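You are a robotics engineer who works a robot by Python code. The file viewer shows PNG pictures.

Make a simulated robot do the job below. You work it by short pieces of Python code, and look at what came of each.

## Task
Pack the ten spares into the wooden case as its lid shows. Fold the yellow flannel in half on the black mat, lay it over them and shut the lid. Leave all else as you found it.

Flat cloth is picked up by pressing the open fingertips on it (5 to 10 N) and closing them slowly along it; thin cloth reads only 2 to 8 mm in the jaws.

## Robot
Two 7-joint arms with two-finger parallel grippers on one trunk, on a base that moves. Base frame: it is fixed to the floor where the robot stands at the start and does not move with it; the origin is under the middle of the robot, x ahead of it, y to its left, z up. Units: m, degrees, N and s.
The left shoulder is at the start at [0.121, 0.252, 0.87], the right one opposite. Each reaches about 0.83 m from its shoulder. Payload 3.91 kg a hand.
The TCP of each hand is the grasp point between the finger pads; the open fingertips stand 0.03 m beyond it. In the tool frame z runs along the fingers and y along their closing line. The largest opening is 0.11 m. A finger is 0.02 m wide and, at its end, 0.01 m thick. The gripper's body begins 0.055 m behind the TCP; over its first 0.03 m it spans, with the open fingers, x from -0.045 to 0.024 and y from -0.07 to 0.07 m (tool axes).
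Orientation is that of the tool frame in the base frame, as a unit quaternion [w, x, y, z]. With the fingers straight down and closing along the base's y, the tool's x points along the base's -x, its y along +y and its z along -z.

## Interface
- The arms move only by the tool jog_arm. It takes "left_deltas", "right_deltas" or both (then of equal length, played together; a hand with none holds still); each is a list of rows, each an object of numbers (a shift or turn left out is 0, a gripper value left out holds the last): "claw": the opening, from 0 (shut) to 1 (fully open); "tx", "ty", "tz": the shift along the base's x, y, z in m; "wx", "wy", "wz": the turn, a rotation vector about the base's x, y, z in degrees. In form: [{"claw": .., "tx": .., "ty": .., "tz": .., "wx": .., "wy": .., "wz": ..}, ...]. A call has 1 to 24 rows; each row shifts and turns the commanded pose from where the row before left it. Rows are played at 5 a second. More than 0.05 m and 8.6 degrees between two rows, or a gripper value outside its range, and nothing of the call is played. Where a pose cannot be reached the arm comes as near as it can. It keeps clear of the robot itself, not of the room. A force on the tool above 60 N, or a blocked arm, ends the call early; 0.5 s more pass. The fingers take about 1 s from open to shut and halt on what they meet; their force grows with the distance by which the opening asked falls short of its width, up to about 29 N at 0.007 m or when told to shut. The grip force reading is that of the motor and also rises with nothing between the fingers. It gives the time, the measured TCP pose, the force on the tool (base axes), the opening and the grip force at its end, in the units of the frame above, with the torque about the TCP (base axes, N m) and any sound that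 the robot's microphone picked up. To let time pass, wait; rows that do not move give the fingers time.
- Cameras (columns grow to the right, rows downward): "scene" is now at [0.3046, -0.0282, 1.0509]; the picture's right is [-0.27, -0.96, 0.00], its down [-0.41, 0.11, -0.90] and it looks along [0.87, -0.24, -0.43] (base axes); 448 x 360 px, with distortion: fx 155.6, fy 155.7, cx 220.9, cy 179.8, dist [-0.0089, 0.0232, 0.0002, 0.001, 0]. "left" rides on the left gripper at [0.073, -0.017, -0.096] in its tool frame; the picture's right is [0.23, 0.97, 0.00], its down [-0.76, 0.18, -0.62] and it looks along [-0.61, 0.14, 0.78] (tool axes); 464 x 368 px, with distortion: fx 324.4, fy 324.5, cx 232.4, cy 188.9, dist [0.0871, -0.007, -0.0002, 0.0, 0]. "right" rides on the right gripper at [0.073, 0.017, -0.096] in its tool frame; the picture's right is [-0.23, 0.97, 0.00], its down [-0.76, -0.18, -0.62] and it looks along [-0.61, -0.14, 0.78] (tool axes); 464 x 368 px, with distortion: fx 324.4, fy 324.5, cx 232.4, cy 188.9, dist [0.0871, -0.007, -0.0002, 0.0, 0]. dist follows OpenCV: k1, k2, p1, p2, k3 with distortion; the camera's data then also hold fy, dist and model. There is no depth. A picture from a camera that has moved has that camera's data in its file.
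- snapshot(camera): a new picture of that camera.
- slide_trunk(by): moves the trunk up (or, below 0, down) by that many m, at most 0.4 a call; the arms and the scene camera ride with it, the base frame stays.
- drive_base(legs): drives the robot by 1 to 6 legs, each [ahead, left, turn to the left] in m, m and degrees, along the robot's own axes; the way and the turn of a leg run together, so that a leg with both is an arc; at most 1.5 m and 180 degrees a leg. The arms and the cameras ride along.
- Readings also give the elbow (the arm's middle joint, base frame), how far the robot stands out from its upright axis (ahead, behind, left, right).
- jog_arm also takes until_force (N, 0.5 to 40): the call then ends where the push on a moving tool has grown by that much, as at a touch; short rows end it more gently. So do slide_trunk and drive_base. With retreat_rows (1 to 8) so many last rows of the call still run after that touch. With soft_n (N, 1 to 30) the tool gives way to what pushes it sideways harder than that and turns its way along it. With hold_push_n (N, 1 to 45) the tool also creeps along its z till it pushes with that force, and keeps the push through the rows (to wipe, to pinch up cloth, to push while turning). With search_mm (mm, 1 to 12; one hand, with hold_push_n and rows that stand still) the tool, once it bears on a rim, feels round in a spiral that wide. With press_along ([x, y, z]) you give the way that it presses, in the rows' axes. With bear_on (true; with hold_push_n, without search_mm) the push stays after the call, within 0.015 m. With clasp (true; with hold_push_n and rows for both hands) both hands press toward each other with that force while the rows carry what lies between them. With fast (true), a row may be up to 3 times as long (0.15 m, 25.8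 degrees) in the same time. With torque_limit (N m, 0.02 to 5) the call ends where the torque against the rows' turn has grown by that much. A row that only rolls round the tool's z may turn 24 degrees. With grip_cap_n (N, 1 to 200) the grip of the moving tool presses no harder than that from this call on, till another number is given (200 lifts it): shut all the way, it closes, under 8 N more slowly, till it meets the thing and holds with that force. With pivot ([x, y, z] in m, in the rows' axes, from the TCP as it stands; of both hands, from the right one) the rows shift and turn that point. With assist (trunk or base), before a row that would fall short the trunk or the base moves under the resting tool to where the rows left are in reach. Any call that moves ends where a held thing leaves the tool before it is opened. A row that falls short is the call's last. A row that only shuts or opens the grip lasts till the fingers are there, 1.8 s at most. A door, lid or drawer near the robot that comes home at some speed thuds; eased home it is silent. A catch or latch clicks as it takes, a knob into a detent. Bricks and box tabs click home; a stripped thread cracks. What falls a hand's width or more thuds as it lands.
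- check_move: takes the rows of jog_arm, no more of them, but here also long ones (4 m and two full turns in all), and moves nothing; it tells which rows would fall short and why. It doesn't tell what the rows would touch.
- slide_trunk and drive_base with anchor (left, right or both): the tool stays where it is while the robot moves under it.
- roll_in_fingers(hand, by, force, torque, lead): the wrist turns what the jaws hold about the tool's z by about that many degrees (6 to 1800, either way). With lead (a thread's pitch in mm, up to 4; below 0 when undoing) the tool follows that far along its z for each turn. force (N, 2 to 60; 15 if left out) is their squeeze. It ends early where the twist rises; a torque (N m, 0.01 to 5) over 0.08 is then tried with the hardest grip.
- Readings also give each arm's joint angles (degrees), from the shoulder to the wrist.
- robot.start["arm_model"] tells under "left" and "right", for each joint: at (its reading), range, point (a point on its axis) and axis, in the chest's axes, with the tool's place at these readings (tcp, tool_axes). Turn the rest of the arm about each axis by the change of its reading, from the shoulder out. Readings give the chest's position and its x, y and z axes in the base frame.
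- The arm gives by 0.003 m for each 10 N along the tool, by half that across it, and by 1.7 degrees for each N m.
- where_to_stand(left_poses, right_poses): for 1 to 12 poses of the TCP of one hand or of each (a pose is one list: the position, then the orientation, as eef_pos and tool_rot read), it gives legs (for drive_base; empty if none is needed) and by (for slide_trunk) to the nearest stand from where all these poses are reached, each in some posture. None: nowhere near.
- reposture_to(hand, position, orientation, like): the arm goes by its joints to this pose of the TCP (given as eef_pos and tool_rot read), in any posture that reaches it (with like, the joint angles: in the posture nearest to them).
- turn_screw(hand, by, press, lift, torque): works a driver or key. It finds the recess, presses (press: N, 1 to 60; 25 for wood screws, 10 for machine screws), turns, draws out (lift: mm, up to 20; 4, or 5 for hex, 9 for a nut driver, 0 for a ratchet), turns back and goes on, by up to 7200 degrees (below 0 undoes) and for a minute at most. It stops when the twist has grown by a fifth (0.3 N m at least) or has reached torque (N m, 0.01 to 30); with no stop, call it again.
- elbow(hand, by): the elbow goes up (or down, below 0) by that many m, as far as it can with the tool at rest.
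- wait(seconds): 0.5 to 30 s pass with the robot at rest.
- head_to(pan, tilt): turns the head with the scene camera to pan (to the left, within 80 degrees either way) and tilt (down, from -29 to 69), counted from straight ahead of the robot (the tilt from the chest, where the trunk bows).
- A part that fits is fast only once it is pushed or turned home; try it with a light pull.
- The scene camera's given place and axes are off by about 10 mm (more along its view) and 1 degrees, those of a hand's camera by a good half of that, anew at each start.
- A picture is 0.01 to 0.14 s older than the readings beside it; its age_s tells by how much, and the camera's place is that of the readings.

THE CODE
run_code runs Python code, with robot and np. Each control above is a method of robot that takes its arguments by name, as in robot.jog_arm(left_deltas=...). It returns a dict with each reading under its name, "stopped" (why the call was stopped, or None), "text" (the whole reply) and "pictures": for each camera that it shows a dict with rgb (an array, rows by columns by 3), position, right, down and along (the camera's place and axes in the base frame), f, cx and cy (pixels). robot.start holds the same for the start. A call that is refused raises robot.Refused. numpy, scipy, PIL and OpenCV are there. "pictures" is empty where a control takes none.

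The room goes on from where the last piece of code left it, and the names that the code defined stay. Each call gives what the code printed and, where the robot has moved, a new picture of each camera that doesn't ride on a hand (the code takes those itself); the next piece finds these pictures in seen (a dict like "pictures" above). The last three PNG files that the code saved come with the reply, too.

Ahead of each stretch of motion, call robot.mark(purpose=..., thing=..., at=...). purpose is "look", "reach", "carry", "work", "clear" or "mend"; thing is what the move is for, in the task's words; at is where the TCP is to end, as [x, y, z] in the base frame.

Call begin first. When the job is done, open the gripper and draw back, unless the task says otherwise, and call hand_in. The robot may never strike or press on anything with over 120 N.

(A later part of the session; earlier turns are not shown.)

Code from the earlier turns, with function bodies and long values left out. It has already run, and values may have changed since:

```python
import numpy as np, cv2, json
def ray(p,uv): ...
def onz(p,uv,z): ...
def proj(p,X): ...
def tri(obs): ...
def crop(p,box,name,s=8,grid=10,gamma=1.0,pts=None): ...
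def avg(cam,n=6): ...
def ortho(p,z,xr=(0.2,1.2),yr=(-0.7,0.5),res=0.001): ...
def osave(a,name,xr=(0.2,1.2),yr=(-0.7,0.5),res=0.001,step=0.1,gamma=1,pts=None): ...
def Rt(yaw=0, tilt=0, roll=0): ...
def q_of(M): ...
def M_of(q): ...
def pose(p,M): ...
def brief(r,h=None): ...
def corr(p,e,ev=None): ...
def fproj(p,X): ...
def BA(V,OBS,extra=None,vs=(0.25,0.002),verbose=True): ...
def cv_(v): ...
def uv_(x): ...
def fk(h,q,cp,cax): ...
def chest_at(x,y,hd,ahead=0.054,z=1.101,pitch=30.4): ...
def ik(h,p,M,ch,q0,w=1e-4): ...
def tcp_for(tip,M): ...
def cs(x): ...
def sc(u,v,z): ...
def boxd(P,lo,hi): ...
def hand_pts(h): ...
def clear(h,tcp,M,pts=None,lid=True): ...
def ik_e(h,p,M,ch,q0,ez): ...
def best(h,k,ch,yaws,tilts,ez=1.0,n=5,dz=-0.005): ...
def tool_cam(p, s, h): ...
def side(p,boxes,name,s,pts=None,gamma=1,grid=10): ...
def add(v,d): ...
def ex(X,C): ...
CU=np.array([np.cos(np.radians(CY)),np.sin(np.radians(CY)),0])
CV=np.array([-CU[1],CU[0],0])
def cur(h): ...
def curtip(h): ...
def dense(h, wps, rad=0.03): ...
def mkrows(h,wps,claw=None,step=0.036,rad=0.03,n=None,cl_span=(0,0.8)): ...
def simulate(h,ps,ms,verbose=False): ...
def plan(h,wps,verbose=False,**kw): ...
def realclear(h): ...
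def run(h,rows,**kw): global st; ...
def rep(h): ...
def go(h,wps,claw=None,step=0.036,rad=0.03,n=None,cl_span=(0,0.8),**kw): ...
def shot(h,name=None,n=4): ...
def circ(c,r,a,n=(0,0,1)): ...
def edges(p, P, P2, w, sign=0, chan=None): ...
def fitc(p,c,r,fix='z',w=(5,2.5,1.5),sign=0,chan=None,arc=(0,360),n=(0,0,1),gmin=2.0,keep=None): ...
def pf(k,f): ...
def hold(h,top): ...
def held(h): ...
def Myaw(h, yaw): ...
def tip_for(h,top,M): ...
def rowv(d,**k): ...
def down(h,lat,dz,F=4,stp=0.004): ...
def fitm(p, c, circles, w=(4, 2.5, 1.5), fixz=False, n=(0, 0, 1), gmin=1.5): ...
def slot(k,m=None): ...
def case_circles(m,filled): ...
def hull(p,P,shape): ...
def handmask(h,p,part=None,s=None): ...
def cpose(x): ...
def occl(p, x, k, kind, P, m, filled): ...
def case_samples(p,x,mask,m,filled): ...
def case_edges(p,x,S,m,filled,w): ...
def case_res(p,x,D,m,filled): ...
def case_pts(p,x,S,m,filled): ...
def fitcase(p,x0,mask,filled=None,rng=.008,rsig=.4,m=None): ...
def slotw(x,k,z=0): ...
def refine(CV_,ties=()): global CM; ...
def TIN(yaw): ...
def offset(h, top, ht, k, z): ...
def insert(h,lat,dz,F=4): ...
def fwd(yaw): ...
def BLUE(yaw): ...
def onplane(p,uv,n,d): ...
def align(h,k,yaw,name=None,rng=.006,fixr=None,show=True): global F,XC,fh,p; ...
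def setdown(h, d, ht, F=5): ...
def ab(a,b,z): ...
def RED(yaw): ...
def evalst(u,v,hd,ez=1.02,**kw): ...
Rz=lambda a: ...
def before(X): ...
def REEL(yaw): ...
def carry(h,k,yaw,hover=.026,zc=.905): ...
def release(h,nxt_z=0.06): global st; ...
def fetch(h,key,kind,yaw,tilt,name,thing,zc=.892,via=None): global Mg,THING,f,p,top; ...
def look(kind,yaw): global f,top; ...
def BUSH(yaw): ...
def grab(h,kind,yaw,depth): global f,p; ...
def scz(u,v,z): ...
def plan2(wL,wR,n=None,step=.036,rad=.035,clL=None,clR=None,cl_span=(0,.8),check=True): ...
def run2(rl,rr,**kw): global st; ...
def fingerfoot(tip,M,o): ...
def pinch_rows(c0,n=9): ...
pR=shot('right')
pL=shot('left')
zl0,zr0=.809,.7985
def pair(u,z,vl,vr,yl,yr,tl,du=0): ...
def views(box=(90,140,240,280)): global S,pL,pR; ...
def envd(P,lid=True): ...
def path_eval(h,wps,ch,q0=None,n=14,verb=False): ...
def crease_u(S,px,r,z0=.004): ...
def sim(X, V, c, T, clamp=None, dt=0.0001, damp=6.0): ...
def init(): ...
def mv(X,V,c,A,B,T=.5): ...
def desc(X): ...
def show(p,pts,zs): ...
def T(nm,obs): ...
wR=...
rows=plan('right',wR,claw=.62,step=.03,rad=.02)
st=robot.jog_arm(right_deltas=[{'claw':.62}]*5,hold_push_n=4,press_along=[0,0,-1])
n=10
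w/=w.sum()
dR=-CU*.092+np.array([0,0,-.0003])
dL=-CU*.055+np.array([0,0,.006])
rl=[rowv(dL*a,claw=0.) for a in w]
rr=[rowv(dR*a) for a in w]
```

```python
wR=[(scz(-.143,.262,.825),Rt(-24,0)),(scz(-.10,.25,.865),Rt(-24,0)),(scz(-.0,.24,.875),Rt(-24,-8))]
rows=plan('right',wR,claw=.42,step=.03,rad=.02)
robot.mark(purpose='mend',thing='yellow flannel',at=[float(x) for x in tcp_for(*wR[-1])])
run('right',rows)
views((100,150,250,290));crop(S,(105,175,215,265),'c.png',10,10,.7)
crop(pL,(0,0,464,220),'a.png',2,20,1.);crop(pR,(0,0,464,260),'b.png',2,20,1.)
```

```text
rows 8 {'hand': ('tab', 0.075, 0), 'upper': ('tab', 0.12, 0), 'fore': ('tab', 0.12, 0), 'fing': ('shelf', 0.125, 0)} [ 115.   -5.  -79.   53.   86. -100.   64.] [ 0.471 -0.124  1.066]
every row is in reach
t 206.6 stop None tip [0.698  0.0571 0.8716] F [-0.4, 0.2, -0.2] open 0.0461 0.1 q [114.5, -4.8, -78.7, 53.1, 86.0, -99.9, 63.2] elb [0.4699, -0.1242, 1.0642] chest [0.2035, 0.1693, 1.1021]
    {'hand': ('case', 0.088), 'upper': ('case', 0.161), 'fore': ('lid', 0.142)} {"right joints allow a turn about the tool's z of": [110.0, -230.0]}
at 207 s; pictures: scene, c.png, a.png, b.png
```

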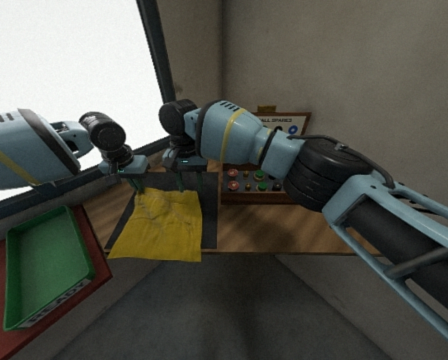

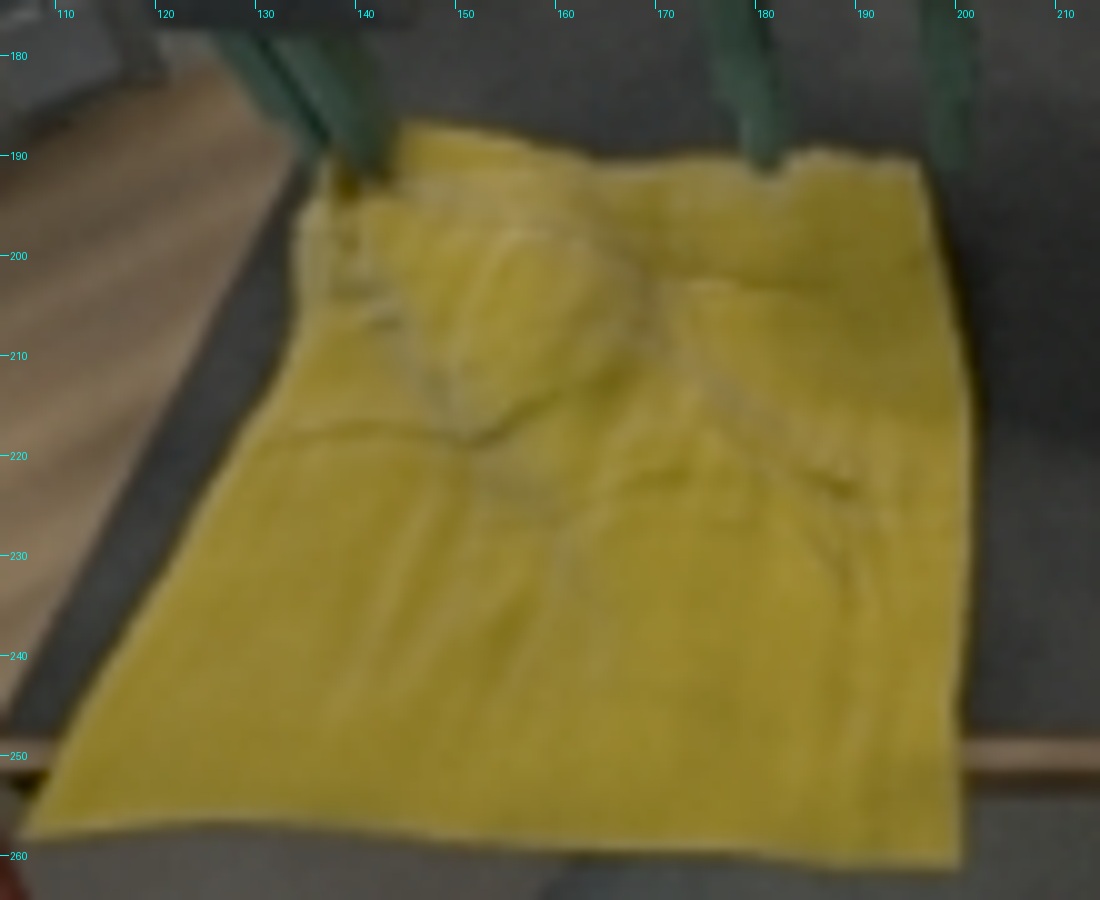

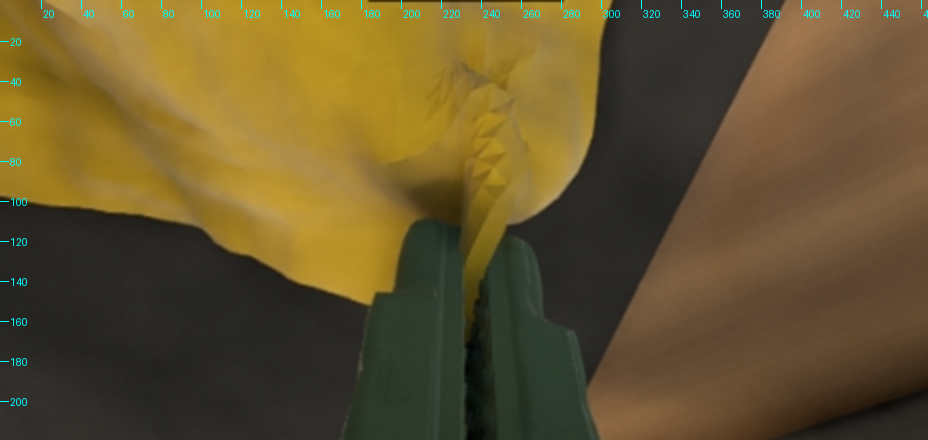

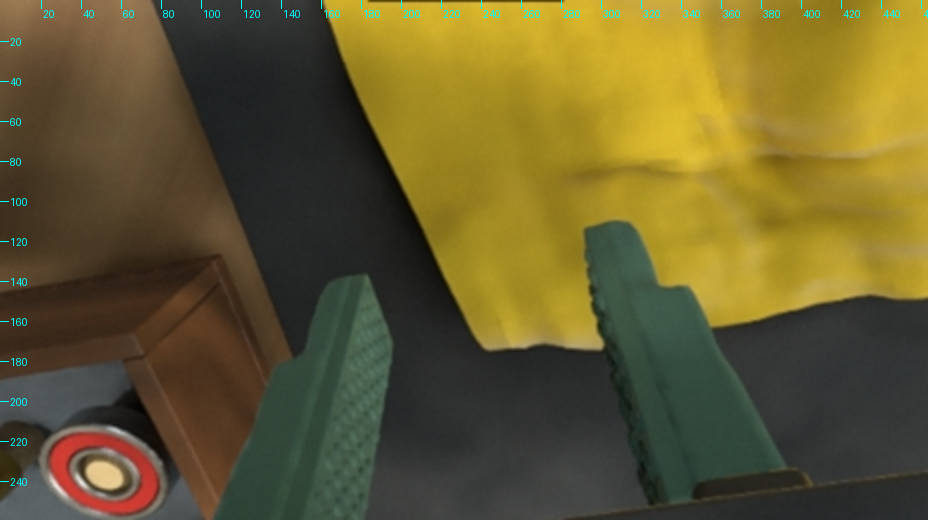

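```python
pR5=pR
show(pR,[('corner',(242,174)),('edge',(295,174)),('edge',(360,162)),('edge',(440,147)),('side',(205,100)),('side',(165,10))],(.799,.805,.812))
show(S,[('corner',(196.5,190.3)),('edge',(186,189.6)),('side',(201.5,215))],(.808,.815,.822))
ch=(np.array(st['chest position']),np.array(st['chest axes']))
for tl in(-10,-15,-20,-25):
    M=Rt(-24,tl);p=tcp_for(scz(.036,.268,.80),M);q,e,pts=ik('right',p,M,ch,np.array(st['right_joint angles']));print(tl,round(e,4),q.round(0),clear('right',p,M,pts))
```

```text
corner [(0.048, 0.23), (0.045, 0.231), (0.042, 0.231)]
edge [(0.055, 0.267), (0.052, 0.266), (0.048, 0.266)]
edge [(0.054, 0.311), (0.051, 0.309), (0.047, 0.307)]
edge [(0.053, 0.36), (0.05, 0.357), (0.046, 0.353)]
side [(-0.008, 0.217), (-0.009, 0.218), (-0.011, 0.219)]
side [(-0.059, 0.207), (-0.059, 0.209), (-0.059, 0.21)]
corner [(0.058, 0.239), (0.052, 0.237), (0.046, 0.236)]
edge [(0.062, 0.278), (0.056, 0.276), (0.049, 0.274)]
side [(-0.048, 0.21), (-0.052, 0.209), (-0.056, 0.208)]
-10 0.009 [113. -23. -90.  13.  92. -90.  42.] {'hand': ('case', 0.051), 'upper': ('tab', 0.164), 'fore': ('case', 0.111)}
-15 0.0204 [113. -23. -89.  11.  94. -91.  40.] {'hand': ('case', 0.05), 'upper': ('tab', 0.163), 'fore': ('lid', 0.106)}
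-20 0.0319 [113. -22. -90.  11.  98. -93.  39.] {'hand': ('case', 0.05), 'upper': ('tab', 0.162), 'fore': ('lid', 0.096)}
-25 0.0434 [112. -21. -85.  11.  95. -95.  39.] {'hand': ('tab', 0.048), 'upper': ('tab', 0.16), 'fore': ('lid', 0.087)}
at 207 s; pictures: none, as the robot has not moved
```

```python
for tl in(-4,-6):
    M=Rt(-26,tl);p=tcp_for(scz(.031,.262,.80),M);q,e,pts=ik('right',p,M,ch,np.array(st['right_joint angles']));print(tl,round(e,4),q.round(0))
wR=[(scz(.028,.261,.835),Rt(-26,-5)),(scz(.030,.261,.8035),Rt(-26,-5))]
rows=plan('right',wR,claw=.385,step=.02,rad=.02)
A,ra=hand_pts('left');B,rb=hand_pts('right');pl,ml=cur('left');A=A@ml.T+pl;B=B@wR[-1][1].T+tcp_for(*wR[-1])
print((np.linalg.norm(A[:,None]-B[None],axis=2)-ra[:,None]-rb[None]).min())
print(cs(fingerfoot(*wR[-1],.042))[:,:2].round(3).tolist())
```

```text
-4 0.0 [110. -14. -83.  35.  80. -89.  56.]
-6 0.0 [111. -16. -83.  29.  82. -90.  53.]
rows 6 {'hand': ('case', 0.045, 6), 'upper': ('tab', 0.153, 6), 'fore': ('case', 0.106, 6), 'fing': ('lid', 0.148, 5)} [111. -14. -83.  34.  81. -90.  55.] [ 0.472 -0.07   1.043]
every row is in reach
0.017448472437764446
[[0.039, 0.24], [0.039, 0.231], [0.041, 0.282], [0.041, 0.291], [0.029, 0.24], [0.029, 0.231], [0.031, 0.282], [0.031, 0.291], [0.019, 0.24], [0.019, 0.231], [0.021, 0.282], [0.021, 0.291]]
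at 207 s; pictures: scene
```

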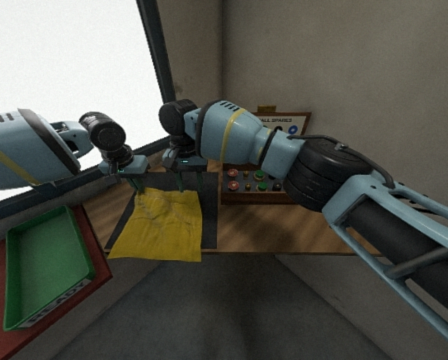

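```python
wR=[(scz(.028,.264,.835),Rt(-26,-6)),(scz(.030,.2645,.8035),Rt(-26,-6))]
rows=plan('right',wR,claw=.385,step=.02,rad=.02)
robot.mark(purpose='mend',thing='yellow flannel',at=[float(x) for x in tcp_for(*wR[-1])])
run('right',rows)
pR=shot('right');p,M=cur('right')
crop(pR,(60,0,410,260),'b.png',3,20,1.)
```

```text
rows 6 {'hand': ('case', 0.048, 6), 'upper': ('tab', 0.155, 6), 'fore': ('case', 0.108, 6), 'fing': ('lid', 0.148, 6)} [111. -16. -82.  29.  81. -91.  53.] [ 0.471 -0.055  1.045]
every row is in reach
t 208.1 stop None tip [0.7364 0.0665 0.8028] F [-0.6, -0.1, -0.1] open 0.0428 0.1 q [110.5, -15.9, -81.3, 30.4, 79.7, -91.1, 53.8] elb [0.4709, -0.058, 1.0429] chest [0.2035, 0.1693, 1.1021]
    {'hand': ('case', 0.049), 'upper': ('tab', 0.153), 'fore': ('case', 0.107)} {"right joints allow a turn about the tool's z of": [120.0, -220.0]}
at 208 s; pictures: scene, b.png
```

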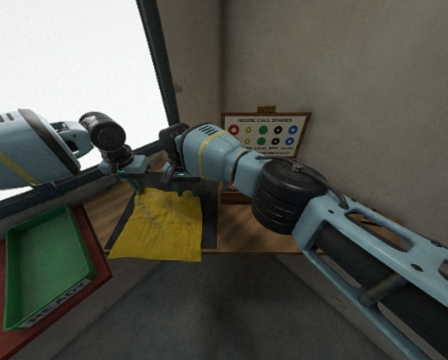

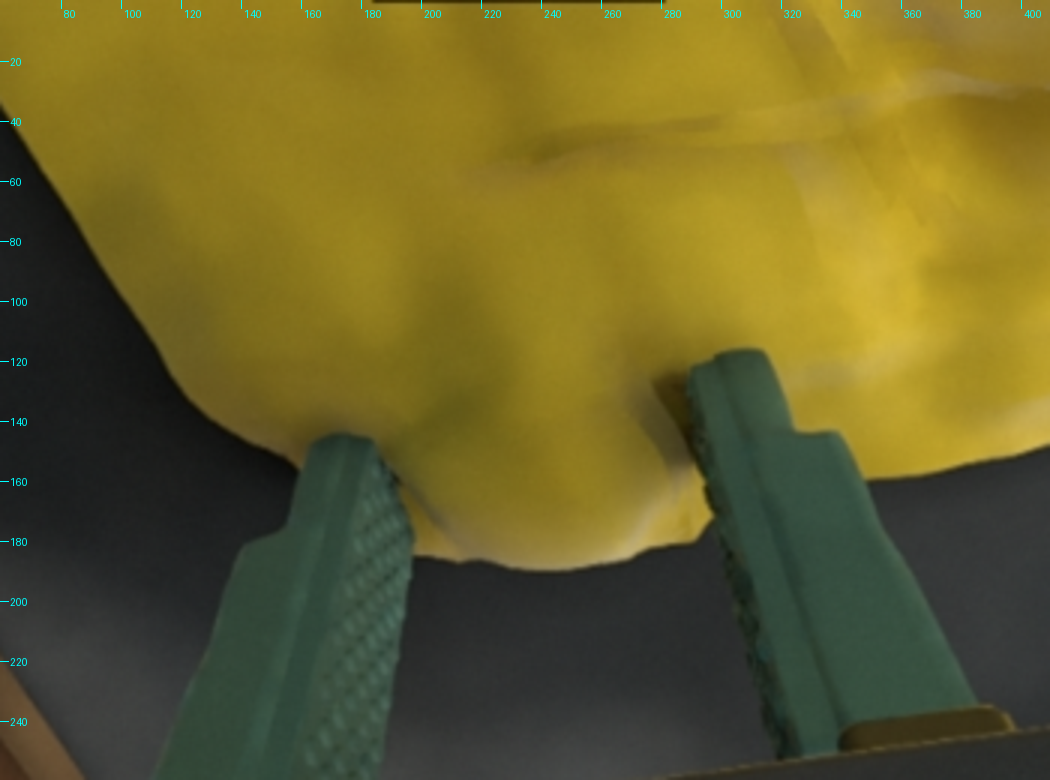

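```python
rows=[{'claw':.385}]*4+[{'claw':float(c)} for c in np.linspace(.385,0,9)[1:]]+[{'claw':0.}]
robot.mark(purpose='mend',thing='yellow flannel',at=[float(x) for x in cur('right')[0]])
st=robot.jog_arm(right_deltas=rows,hold_push_n=6,press_along=[0,0,-1]);rep('right');rep('left');print(cs(curtip('right')))
views((100,150,250,290));crop(S,(105,175,215,265),'c.png',10,10,.7)
crop(pL,(0,0,464,220),'a.png',2,20,1.);crop(pR,(0,0,464,260),'b.png',2,20,1.)
```

```text
t 217.1 stop None tip [0.7371 0.0658 0.7995] F [-0.6, -0.2, 6.2] open 0.0079 14.4 q [110.1, -16.1, -80.9, 29.6, 79.3, -90.7, 53.4] elb [0.471, -0.057, 1.0411] chest [0.203, 0.1692, 1.1022]
    {'hand': ('case', 0.046), 'upper': ('tab', 0.151), 'fore': ('case', 0.105)} {'left_mean force': [-0.61, -1.31, -0.82], 'right_mean force': [-0.9, -0.72, 5.81], "right joints allow a turn about the tool's z of": [120.0, -220.0]}
t 217.1 stop None tip [0.7902 0.2069 0.8586] F [-0.9, -2.0, -1.1] open 0.0025 29.2 q [120.5, 37.0, -92.6, 84.8, 87.5, -84.3, 42.1] elb [0.6237, 0.4819, 1.0911] chest [0.203, 0.1692, 1.1022]
    {'hand': ('w1', 0.066), 'upper': ('w1', 0.122), 'fore': ('w1', 0.1)} {'left_mean force': [-0.61, -1.31, -0.82], 'right_mean force': [-0.9, -0.72, 5.81], "right joints allow a turn about the tool's z of": [120.0, -220.0]}
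[[ 0.0298  0.2637 -0.0035]]
at 217 s; pictures: scene, c.png, a.png, b.png
```

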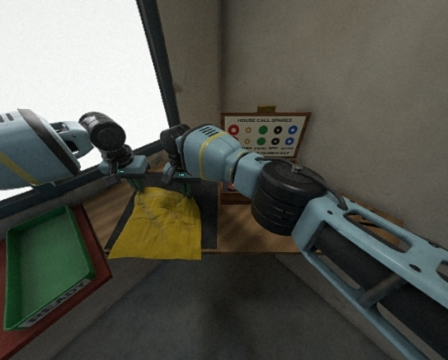

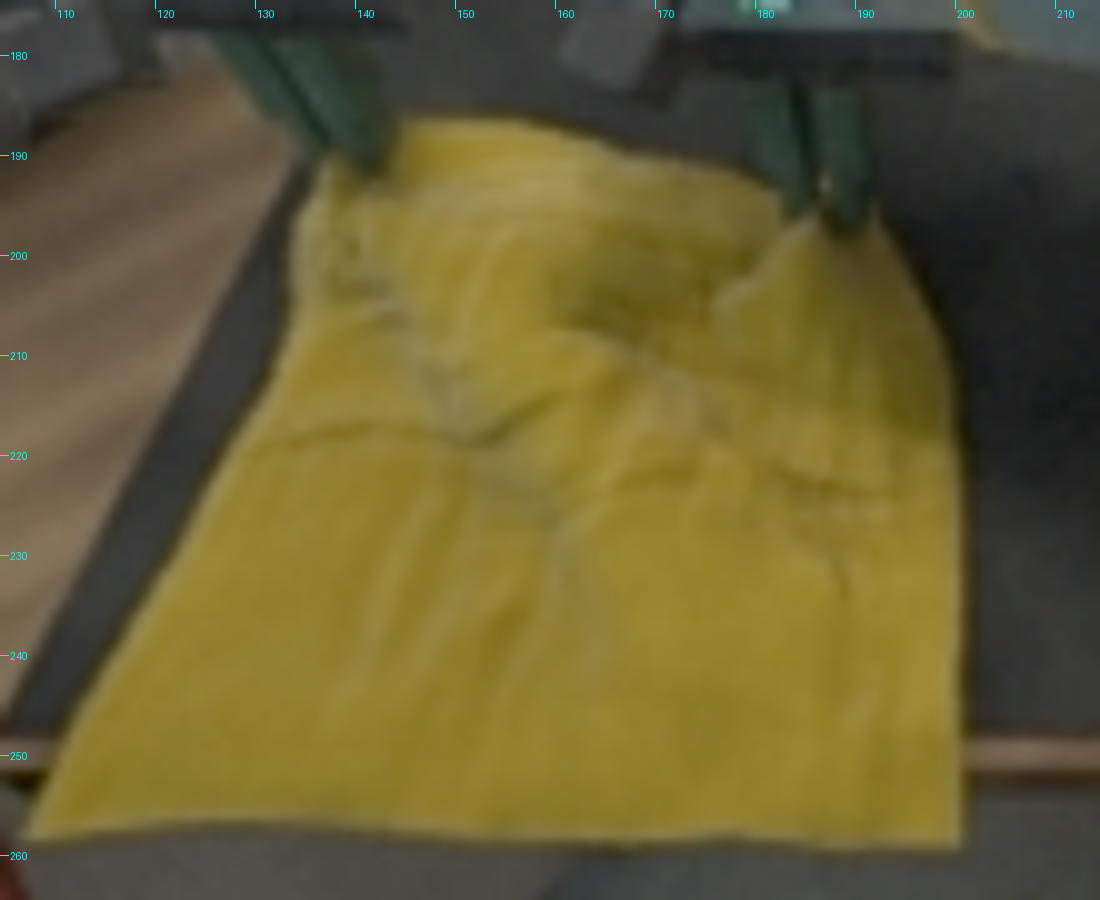

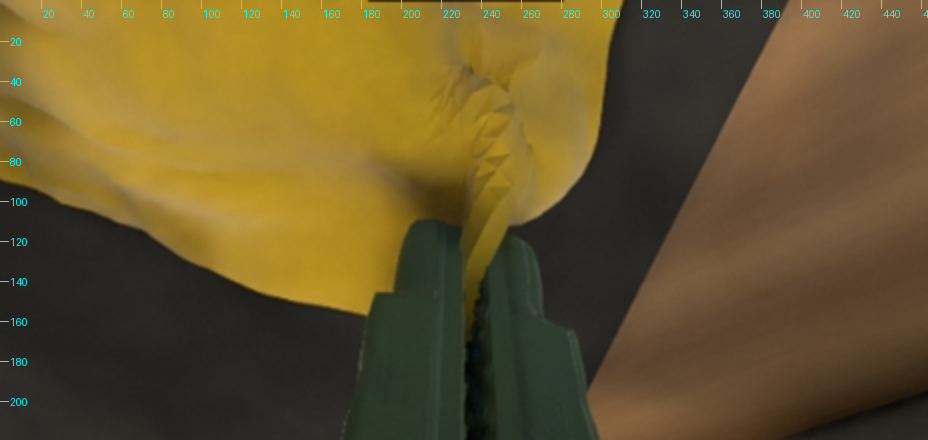

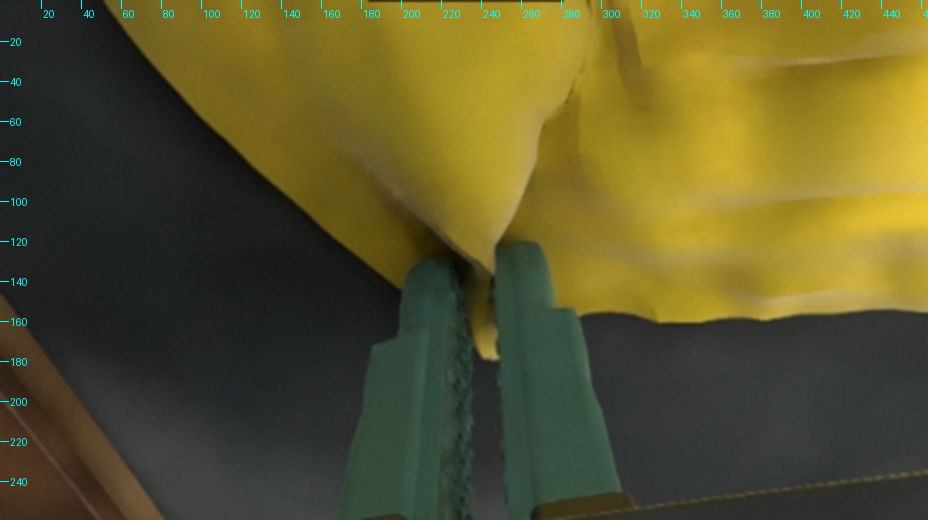

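```python
rows=[rowv(CV*.002+np.array([0,0,.0008]),claw=0.),rowv(CV*.002+np.array([0,0,.0008]),claw=0.),{'claw':0.}]
robot.mark(purpose='mend',thing='yellow flannel',at=[float(x) for x in cur('right')[0]+CV*.004])
st=robot.jog_arm(right_deltas=rows);rep('right');rep('left');print(cs(curtip('right')))
pR=shot('right');crop(pR,(60,0,410,260),'b.png',3,20,1.)
```

```text
t 217.8 stop None tip [0.7374 0.0665 0.7995] F [-1.5, -0.9, 4.8] open 0.0076 14.1 q [110.2, -16.7, -80.8, 28.3, 79.3, -90.7, 52.9] elb [0.471, -0.053, 1.0421] chest [0.203, 0.1692, 1.1022]
    {'hand': ('case', 0.047), 'upper': ('tab', 0.152), 'fore': ('case', 0.105)} {"right joints allow a turn about the tool's z of": [0.0, -220.0]}
t 217.8 stop None tip [0.7903 0.207  0.8586] F [-0.6, -1.5, -0.8] open 0.0025 29.3 q [120.5, 37.0, -92.7, 84.8, 87.5, -84.4, 42.1] elb [0.623, 0.4819, 1.091] chest [0.203, 0.1692, 1.1022]
    {'hand': ('w1', 0.066), 'upper': ('w1', 0.122), 'fore': ('w1', 0.1)} {"right joints allow a turn about the tool's z of": [0.0, -220.0]}
[[ 0.0298  0.2645 -0.0035]]
at 218 s; pictures: scene, b.png
```

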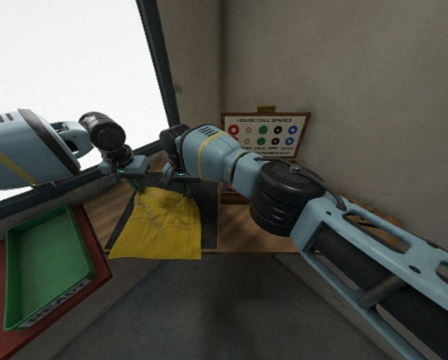

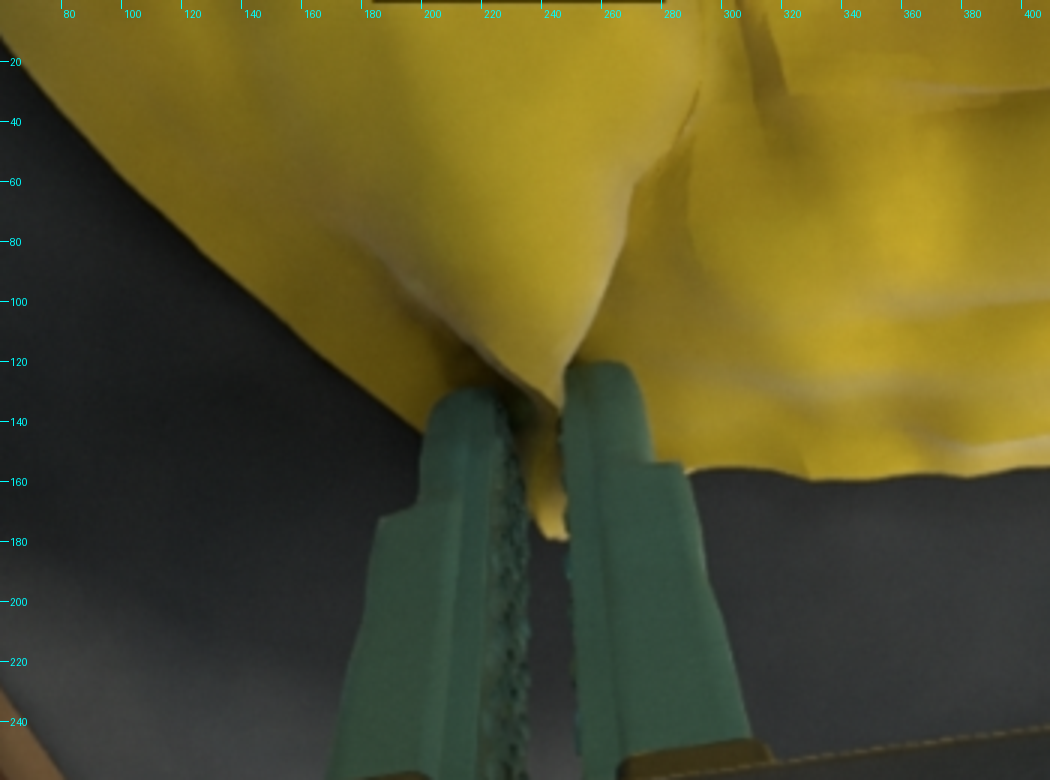

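```python
rows=[rowv(np.array([0,0,.002])-CU*.001,claw=0.),rowv(np.array([0,0,.002])-CU*.001,claw=0.),{'claw':0.},{'claw':0.}]
robot.mark(purpose='mend',thing='yellow flannel',at=[float(x) for x in cur('right')[0]+np.array([0,0,.003])])
st=robot.jog_arm(right_deltas=rows);rep('right');rep('left');print(cs(curtip('right')));print(st['text'])
pR=shot('right');crop(pR,(60,0,410,260),'b.png',3,20,1.)
```

```text
t 218.7 stop None tip [0.7355 0.0685 0.8021] F [0.1, 1.0, 0.1] open 0.0072 12.9 q [110.1, -15.6, -80.6, 31.1, 79.3, -91.1, 54.3] elb [0.4709, -0.0602, 1.0411] chest [0.2035, 0.1694, 1.1021]
    {'hand': ('case', 0.048), 'upper': ('tab', 0.151), 'fore': ('case', 0.106)} {'left_mean force': [-0.59, -0.95, -0.58], 'right_mean force': [0.16, 1.01, 0.41], "right joints allow a turn about the tool's z of": [120.0, -220.0]}
t 218.7 stop None tip [0.7907 0.2072 0.8587] F [-0.6, -1.1, -0.5] open 0.0025 29.3 q [120.5, 37.0, -92.7, 84.8, 87.5, -84.4, 42.1] elb [0.623, 0.4819, 1.091] chest [0.2035, 0.1694, 1.1021]
    {'hand': ('w1', 0.066), 'upper': ('w1', 0.121), 'fore': ('w1', 0.099)} {'left_mean force': [-0.59, -0.95, -0.58], 'right_mean force': [0.16, 1.01, 0.41], "right joints allow a turn about the tool's z of": [120.0, -220.0]}
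[[ 0.0273  0.2655 -0.0009]]
clock: 218.7
left_eef_pos: [0.7887, 0.2081, 0.8886]
left_tool_rot: [0.036, 0.209, 0.977, -0.007]
left_force: [-0.6, -1.1, -0.5]
left_mean force: [-0.59, -0.95, -0.58]
left_torque: [-0.02, 0.0, 0.01]
left_opening: 0.0025
left_grasp_force: 29.3
left_joint angles: [120.5, 37.0, -92.7, 84.8, 87.5, -84.4, 42.1]
left_elbow: [0.623, 0.4819, 1.091]
right_eef_pos: [0.7382, 0.0671, 0.8319]
right_tool_rot: [-0.049, 0.228, 0.972, 0.012]
right_force: [0.1, 1.0, 0.1]
right_mean force: [0.16, 1.01, 0.41]
right_torque: [0.04, -0.06, 0.01]
right_opening: 0.0072
right_grasp_force: 12.9
right_joint angles: [110.1, -15.6, -80.6, 31.1, 79.3, -91.1, 54.3]
right_elbow: [0.4709, -0.0602, 1.0411]
right joints allow a turn about the tool's z of: [120.0, -220.0]
trunk travel left (down, up): [-0.357, 0.158]
robot x, y, heading: [0.153, 0.1878, -18.3]
stands out: [0.67, 0.3, 0.5, 0.32]
chest position: [0.2035, 0.1694, 1.1021]
chest axes: [[0.8197, -0.2699, -0.5052], [0.3128, 0.9498, 0.0], [0.4798, -0.158, 0.863]]
head pan, tilt: [-6.1, 46.0]
at 219 s; pictures: scene, b.png
```

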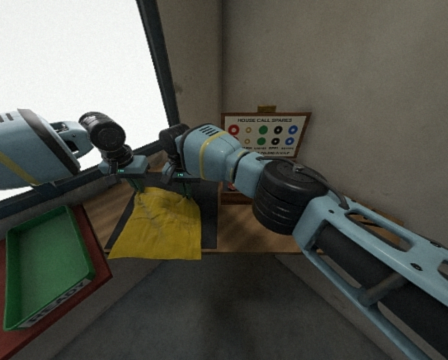

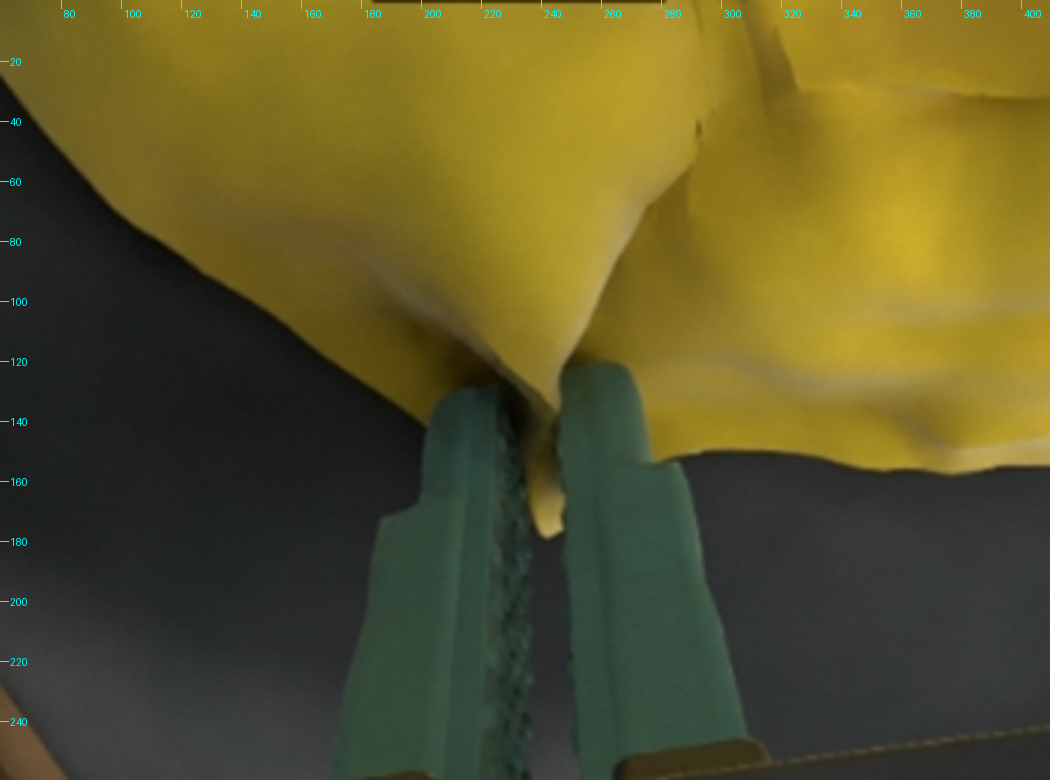

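```python
show(S,[('L',(110.5,248)),('R',(200.8,248)),('L',(127,222)),('R',(201,222))],(.808,))
wL=[(scz(.035,.411,.875),Rt(-24,10)),(scz(.072,.406,zl0+.098),Rt(-24,26))]
wR=[(scz(.037,.258,.845),Rt(-25,6)),(scz(.072,.251,zr0+.098),Rt(-24,26))]
rl,rr=plan2(wL,wR,n=11,rad=.02)
for r in rl+rr:r['claw']=0.
robot.mark(purpose='work',thing='yellow flannel',at=[float(x) for x in tcp_for(*wL[-1])])
run2(rl,rr)
views((100,150,250,290));crop(S,(105,160,215,260),'c.png',10,10,.7)
crop(pL,(0,0,464,220),'a.png',2,20,1.);crop(pR,(0,0,464,260),'b.png',2,20,1.)
```

```text
L [(-0.153, 0.452)]
R [(-0.153, 0.202)]
L [(-0.074, 0.442)]
R [(-0.073, 0.209)]
left 11 {'hand': ('w1', 0.06, 11), 'upper': ('w1', 0.12, 6), 'fore': ('w1', 0.099, 0), 'fing': ('w1', 0.094, 11)} [123.  40. -91.  93.  72. -73.  50.] [0.619 0.498 1.103]
right 11 {'hand': ('case', 0.048, 0), 'upper': ('tab', 0.151, 0), 'fore': ('case', 0.105, 0), 'fing': ('lid', 0.127, 11)} [118.  -1. -86.  69.  62. -86.  76.] [ 0.468 -0.146  1.082]
hands apart 0.012
every row is in reach
t 221.2 stop None tip [0.8334 0.1778 0.907 ] F [-0.2, -0.9, 0.2] open 0.0025 29.3 q [123.0, 39.9, -91.6, 92.9, 72.6, -72.6, 50.1] elb [0.6191, 0.499, 1.104] chest [0.2034, 0.1694, 1.1026]
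    {'hand': ('w1', 0.061), 'upper': ('w1', 0.12), 'fore': ('w1', 0.12)} {"left joints allow a turn about the tool's z of": [220.0, -190.0], "right joints allow a turn about the tool's z of": [120.0, -250.0]}
t 221.2 stop None tip [0.7704 0.037  0.8957] F [0.2, 0.8, -0.6] open 0.0072 12.5 q [118.4, -1.3, -86.9, 68.4, 61.8, -86.0, 75.7] elb [0.4681, -0.1438, 1.083] chest [0.2034, 0.1694, 1.1026]
    {'hand': ('case', 0.103), 'upper': ('case', 0.174), 'fore': ('case', 0.17)} {"left joints allow a turn about the tool's z of": [220.0, -190.0], "right joints allow a turn about the tool's z of": [120.0, -250.0]}
at 221 s; pictures: scene, c.png, a.png, b.png
```

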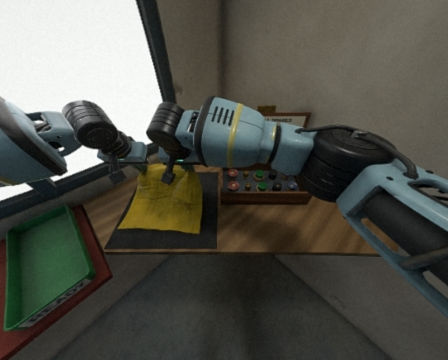

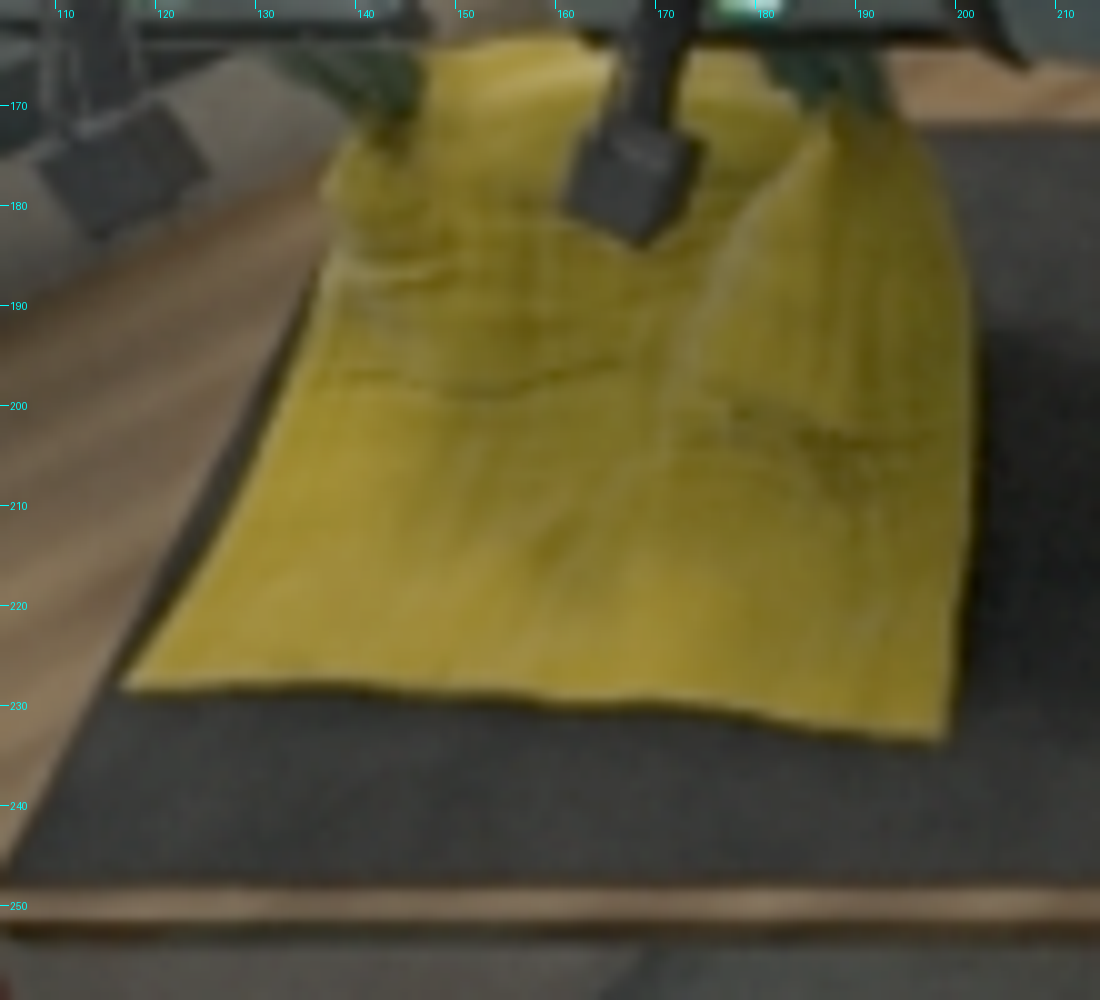

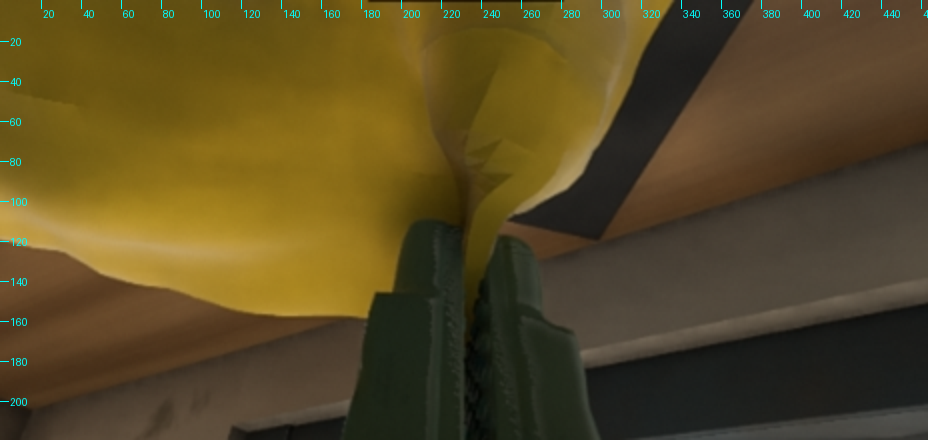

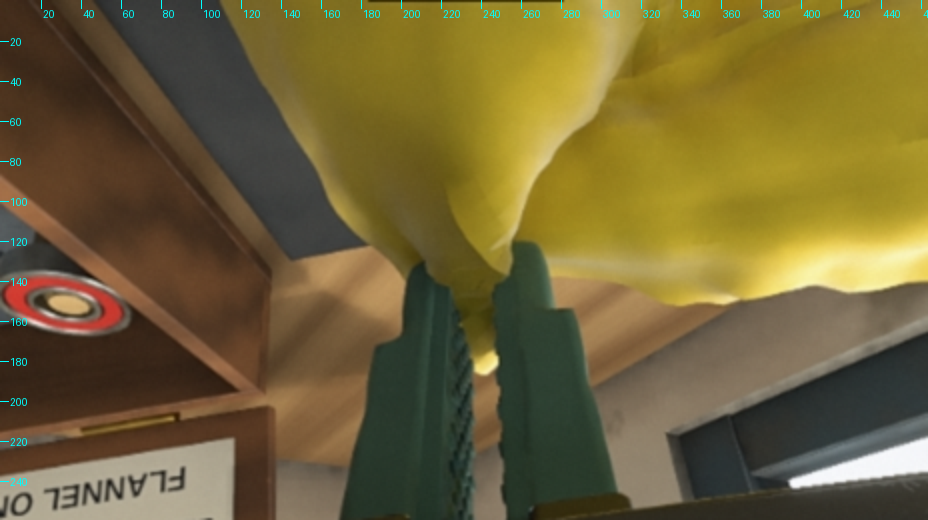

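```python
show(S,[('NL',(116.5,228.3)),('NR',(199.3,233.5)),('mid',(160,229.8))],(.808,.811))
wL=[(scz(.025,.411,zl0+.106),Rt(-25,46)),(scz(-.022,.417,zl0+.086),Rt(-23,63)),(scz(-.043,.419,zl0+.062),Rt(-22,66)),(scz(-.050,.419,zl0+.044),Rt(-21,66))]
wR=[(scz(.019,.256,zr0+.106),Rt(-25,48)),(scz(-.034,.262,zr0+.086),Rt(-25,68)),(scz(-.058,.264,zr0+.062),Rt(-24,72)),(scz(-.066,.264,zr0+.044),Rt(-24,73))]
rl,rr=plan2(wL,wR,n=16,rad=.02)
for r in rl+rr:r['claw']=0.
```

```text
NL [(-0.095, 0.465), (-0.096, 0.463)]
NR [(-0.111, 0.211), (-0.112, 0.21)]
mid [(-0.099, 0.331), (-0.101, 0.33)]
left 16 {'hand': ('shelf', 0.009, 16), 'upper': ('tray', 0.093, 16), 'fore': ('tray', 0.054, 16), 'fing': ('tray', 0.088, 16)} [ 98.  61. -99. 135.  -6. -72.  95.] [0.549 0.611 1.017]
right 16 {'hand': ('tab', 0.018, 13), 'upper': ('tab', 0.141, 16), 'fore': ('tab', 0.089, 16), 'fing': ('lid', 0.127, 0)} [ 112.  -11. -117.  101.   16. -111.  123.] [ 0.469 -0.091  1.031]
hands apart 0.01
every row is in reach
at 221 s; pictures: scene
```

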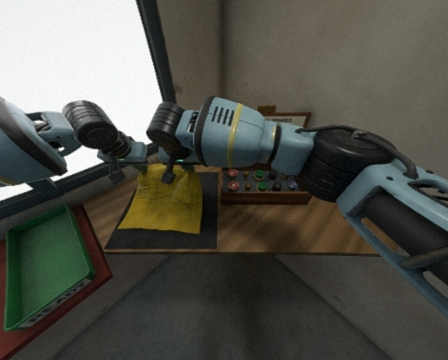

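```python
wL[-1]=(scz(-.051,.4185,zl0+.046),Rt(-20.5,65));wL[-2]=(scz(-.044,.4185,zl0+.063),Rt(-21.5,65))
rl,rr=plan2(wL,wR,n=18,rad=.02)
for r in rl+rr:r['claw']=0.
robot.mark(purpose='work',thing='yellow flannel',at=[float(x) for x in tcp_for(*wL[-1])])
run2(rl,rr);print(cs(curtip('left')),cs(curtip('right')))
views((100,150,250,290));crop(S,(110,180,210,245),'c.png',11,10,.7)
crop(pL,(0,0,464,220),'a.png',2,20,1.);crop(pR,(0,0,464,260),'b.png',2,20,1.)
```

```text
left 18 {'hand': ('shelf', 0.014, 18), 'upper': ('tray', 0.095, 18), 'fore': ('tray', 0.059, 18), 'fing': ('tray', 0.089, 18)} [ 99.  61. -99. 136.  -4. -73.  94.] [0.551 0.61  1.019]
right 18 {'hand': ('tab', 0.018, 15), 'upper': ('tab', 0.141, 18), 'fore': ('tab', 0.089, 18), 'fing': ('lid', 0.127, 0)} [ 112.  -11. -117.  101.   16. -111.  123.] [ 0.469 -0.091  1.031]
hands apart 0.007
every row is in reach
t 225.2 stop None tip [0.7267 0.2397 0.8548] F [-1.6, -2.1, -0.1] open 0.0025 29.4 q [100.0, 60.8, -100.0, 136.0, -4.5, -72.6, 95.2] elb [0.551, 0.6111, 1.0219] chest [0.2034, 0.1693, 1.1025]
    {'hand': ('shelf', 0.014), 'upper': ('tray', 0.098), 'fore': ('tray', 0.059)} {"left joints allow a turn about the tool's z of": [300.0, -180.0], "right joints allow a turn about the tool's z of": [110.0, -30.0]}
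t 225.2 stop None tip [0.6495 0.1056 0.8423] F [1.2, 0.7, -1.4] open 0.0072 12.7 q [112.5, -10.8, -117.4, 101.4, 16.4, -110.6, 124.1] elb [0.47, -0.091, 1.035] chest [0.2034, 0.1693, 1.1025]
    {'hand': ('tab', 0.024), 'upper': ('tab', 0.145), 'fore': ('tab', 0.089)} {"left joints allow a turn about the tool's z of": [300.0, -180.0], "right joints allow a turn about the tool's z of": [110.0, -30.0]}
[[-0.0515  0.4178  0.0518]] [[-0.0663  0.2638  0.0393]]
at 225 s; pictures: scene, c.png, a.png, b.png
```

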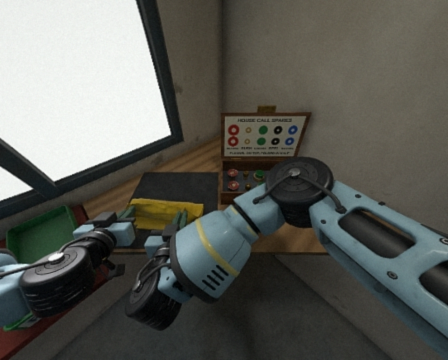

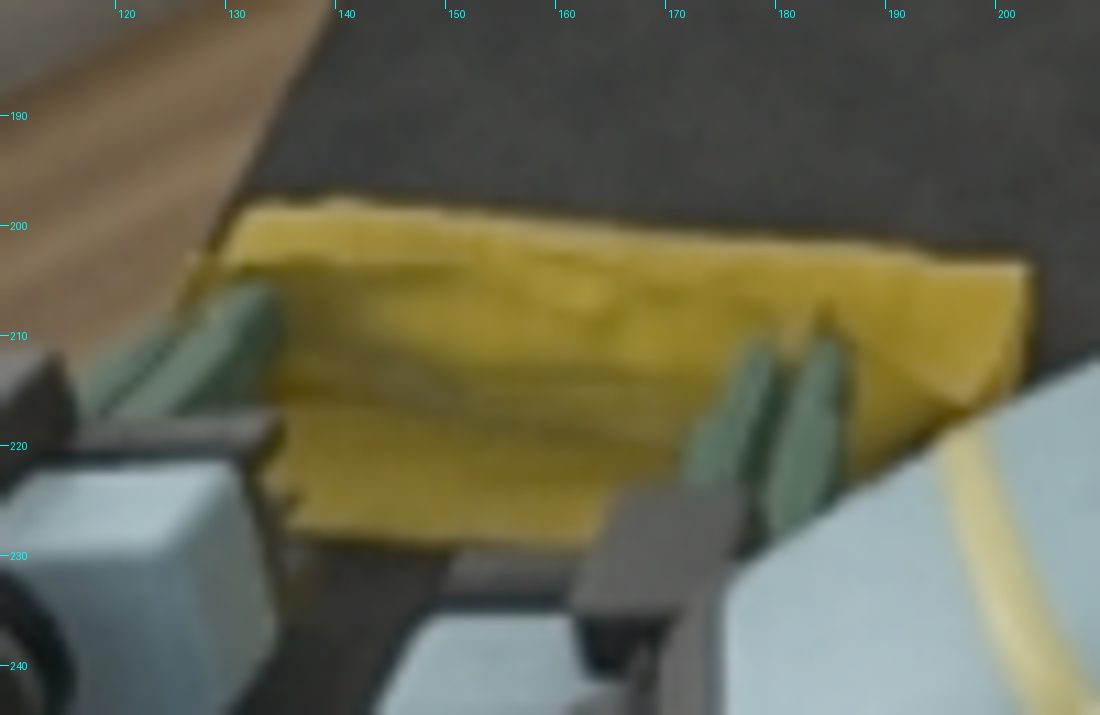

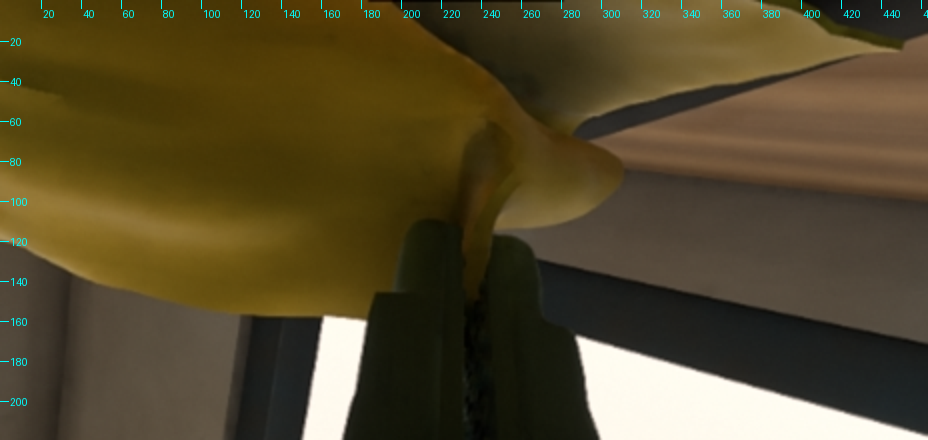

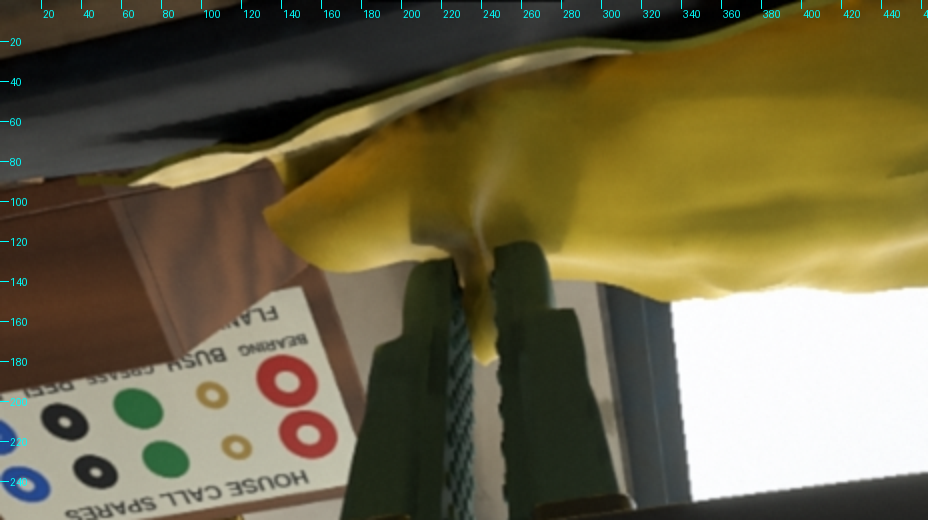

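```python
print([tuple(map(float,crease_u(S,px,.011))) for px in((135,197.8),(160,199.6),(180,201.2),(200,203.2))])
show(S,[('near',(140,228.3)),('near',(160,229.2))],(.809,))
show(S,[('bulge',(138,214)),('bulge',(152,217)),('bulge',(168,220))],(.815,.822))
show(S,[('top',(140,203.5)),('top',(152,203.8)),('top',(170,206))],(.85,.86,.87))
print(fproj(S,curtip('left')),fproj(S,curtip('right')+[0,0,.009]))
# edge rays from hand cams
for nm,p,px in(('L',pL,(120,156)),('L',pL,(20,128)),('R',pR,(400,143)),('R',pR,(330,150))):
    o=cs(np.array(p['position']))[0];d=cs(np.array(p['position'])+ray(p,px)[0])[0]-o
    print(nm,[(o+d*(u-o[0])/d[0]).round(3).tolist() for u in(-.06,-.045,-.03)])
crop(S,(120,190,190,235),'c.png',15,10,1.1)
```

```text
[(0.012, 0.447), (0.0043, 0.357), (-0.0023, 0.287), (-0.0104, 0.217)]
near [(-0.095, 0.393)]
near [(-0.098, 0.331)]
bulge [(-0.049, 0.415), (-0.053, 0.41)]
bulge [(-0.06, 0.366), (-0.064, 0.362)]
bulge [(-0.07, 0.312), (-0.074, 0.309)]
top [(-0.033, 0.401), (-0.04, 0.394), (-0.047, 0.388)]
top [(-0.034, 0.363), (-0.041, 0.357), (-0.049, 0.352)]
top [(-0.042, 0.304), (-0.049, 0.3), (-0.056, 0.296)]
[[131.5201 207.5858]] [[181.439  212.5033]]
L [[-0.06, 0.379, 0.066], [-0.045, 0.377, 0.069], [-0.03, 0.375, 0.072]]
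L [[-0.06, 0.348, 0.063], [-0.045, 0.343, 0.066], [-0.03, 0.337, 0.068]]
R [[-0.06, 0.333, 0.056], [-0.045, 0.339, 0.061], [-0.03, 0.345, 0.066]]
R [[-0.06, 0.303, 0.053], [-0.045, 0.306, 0.057], [-0.03, 0.309, 0.062]]
at 225 s; pictures: c.png
```

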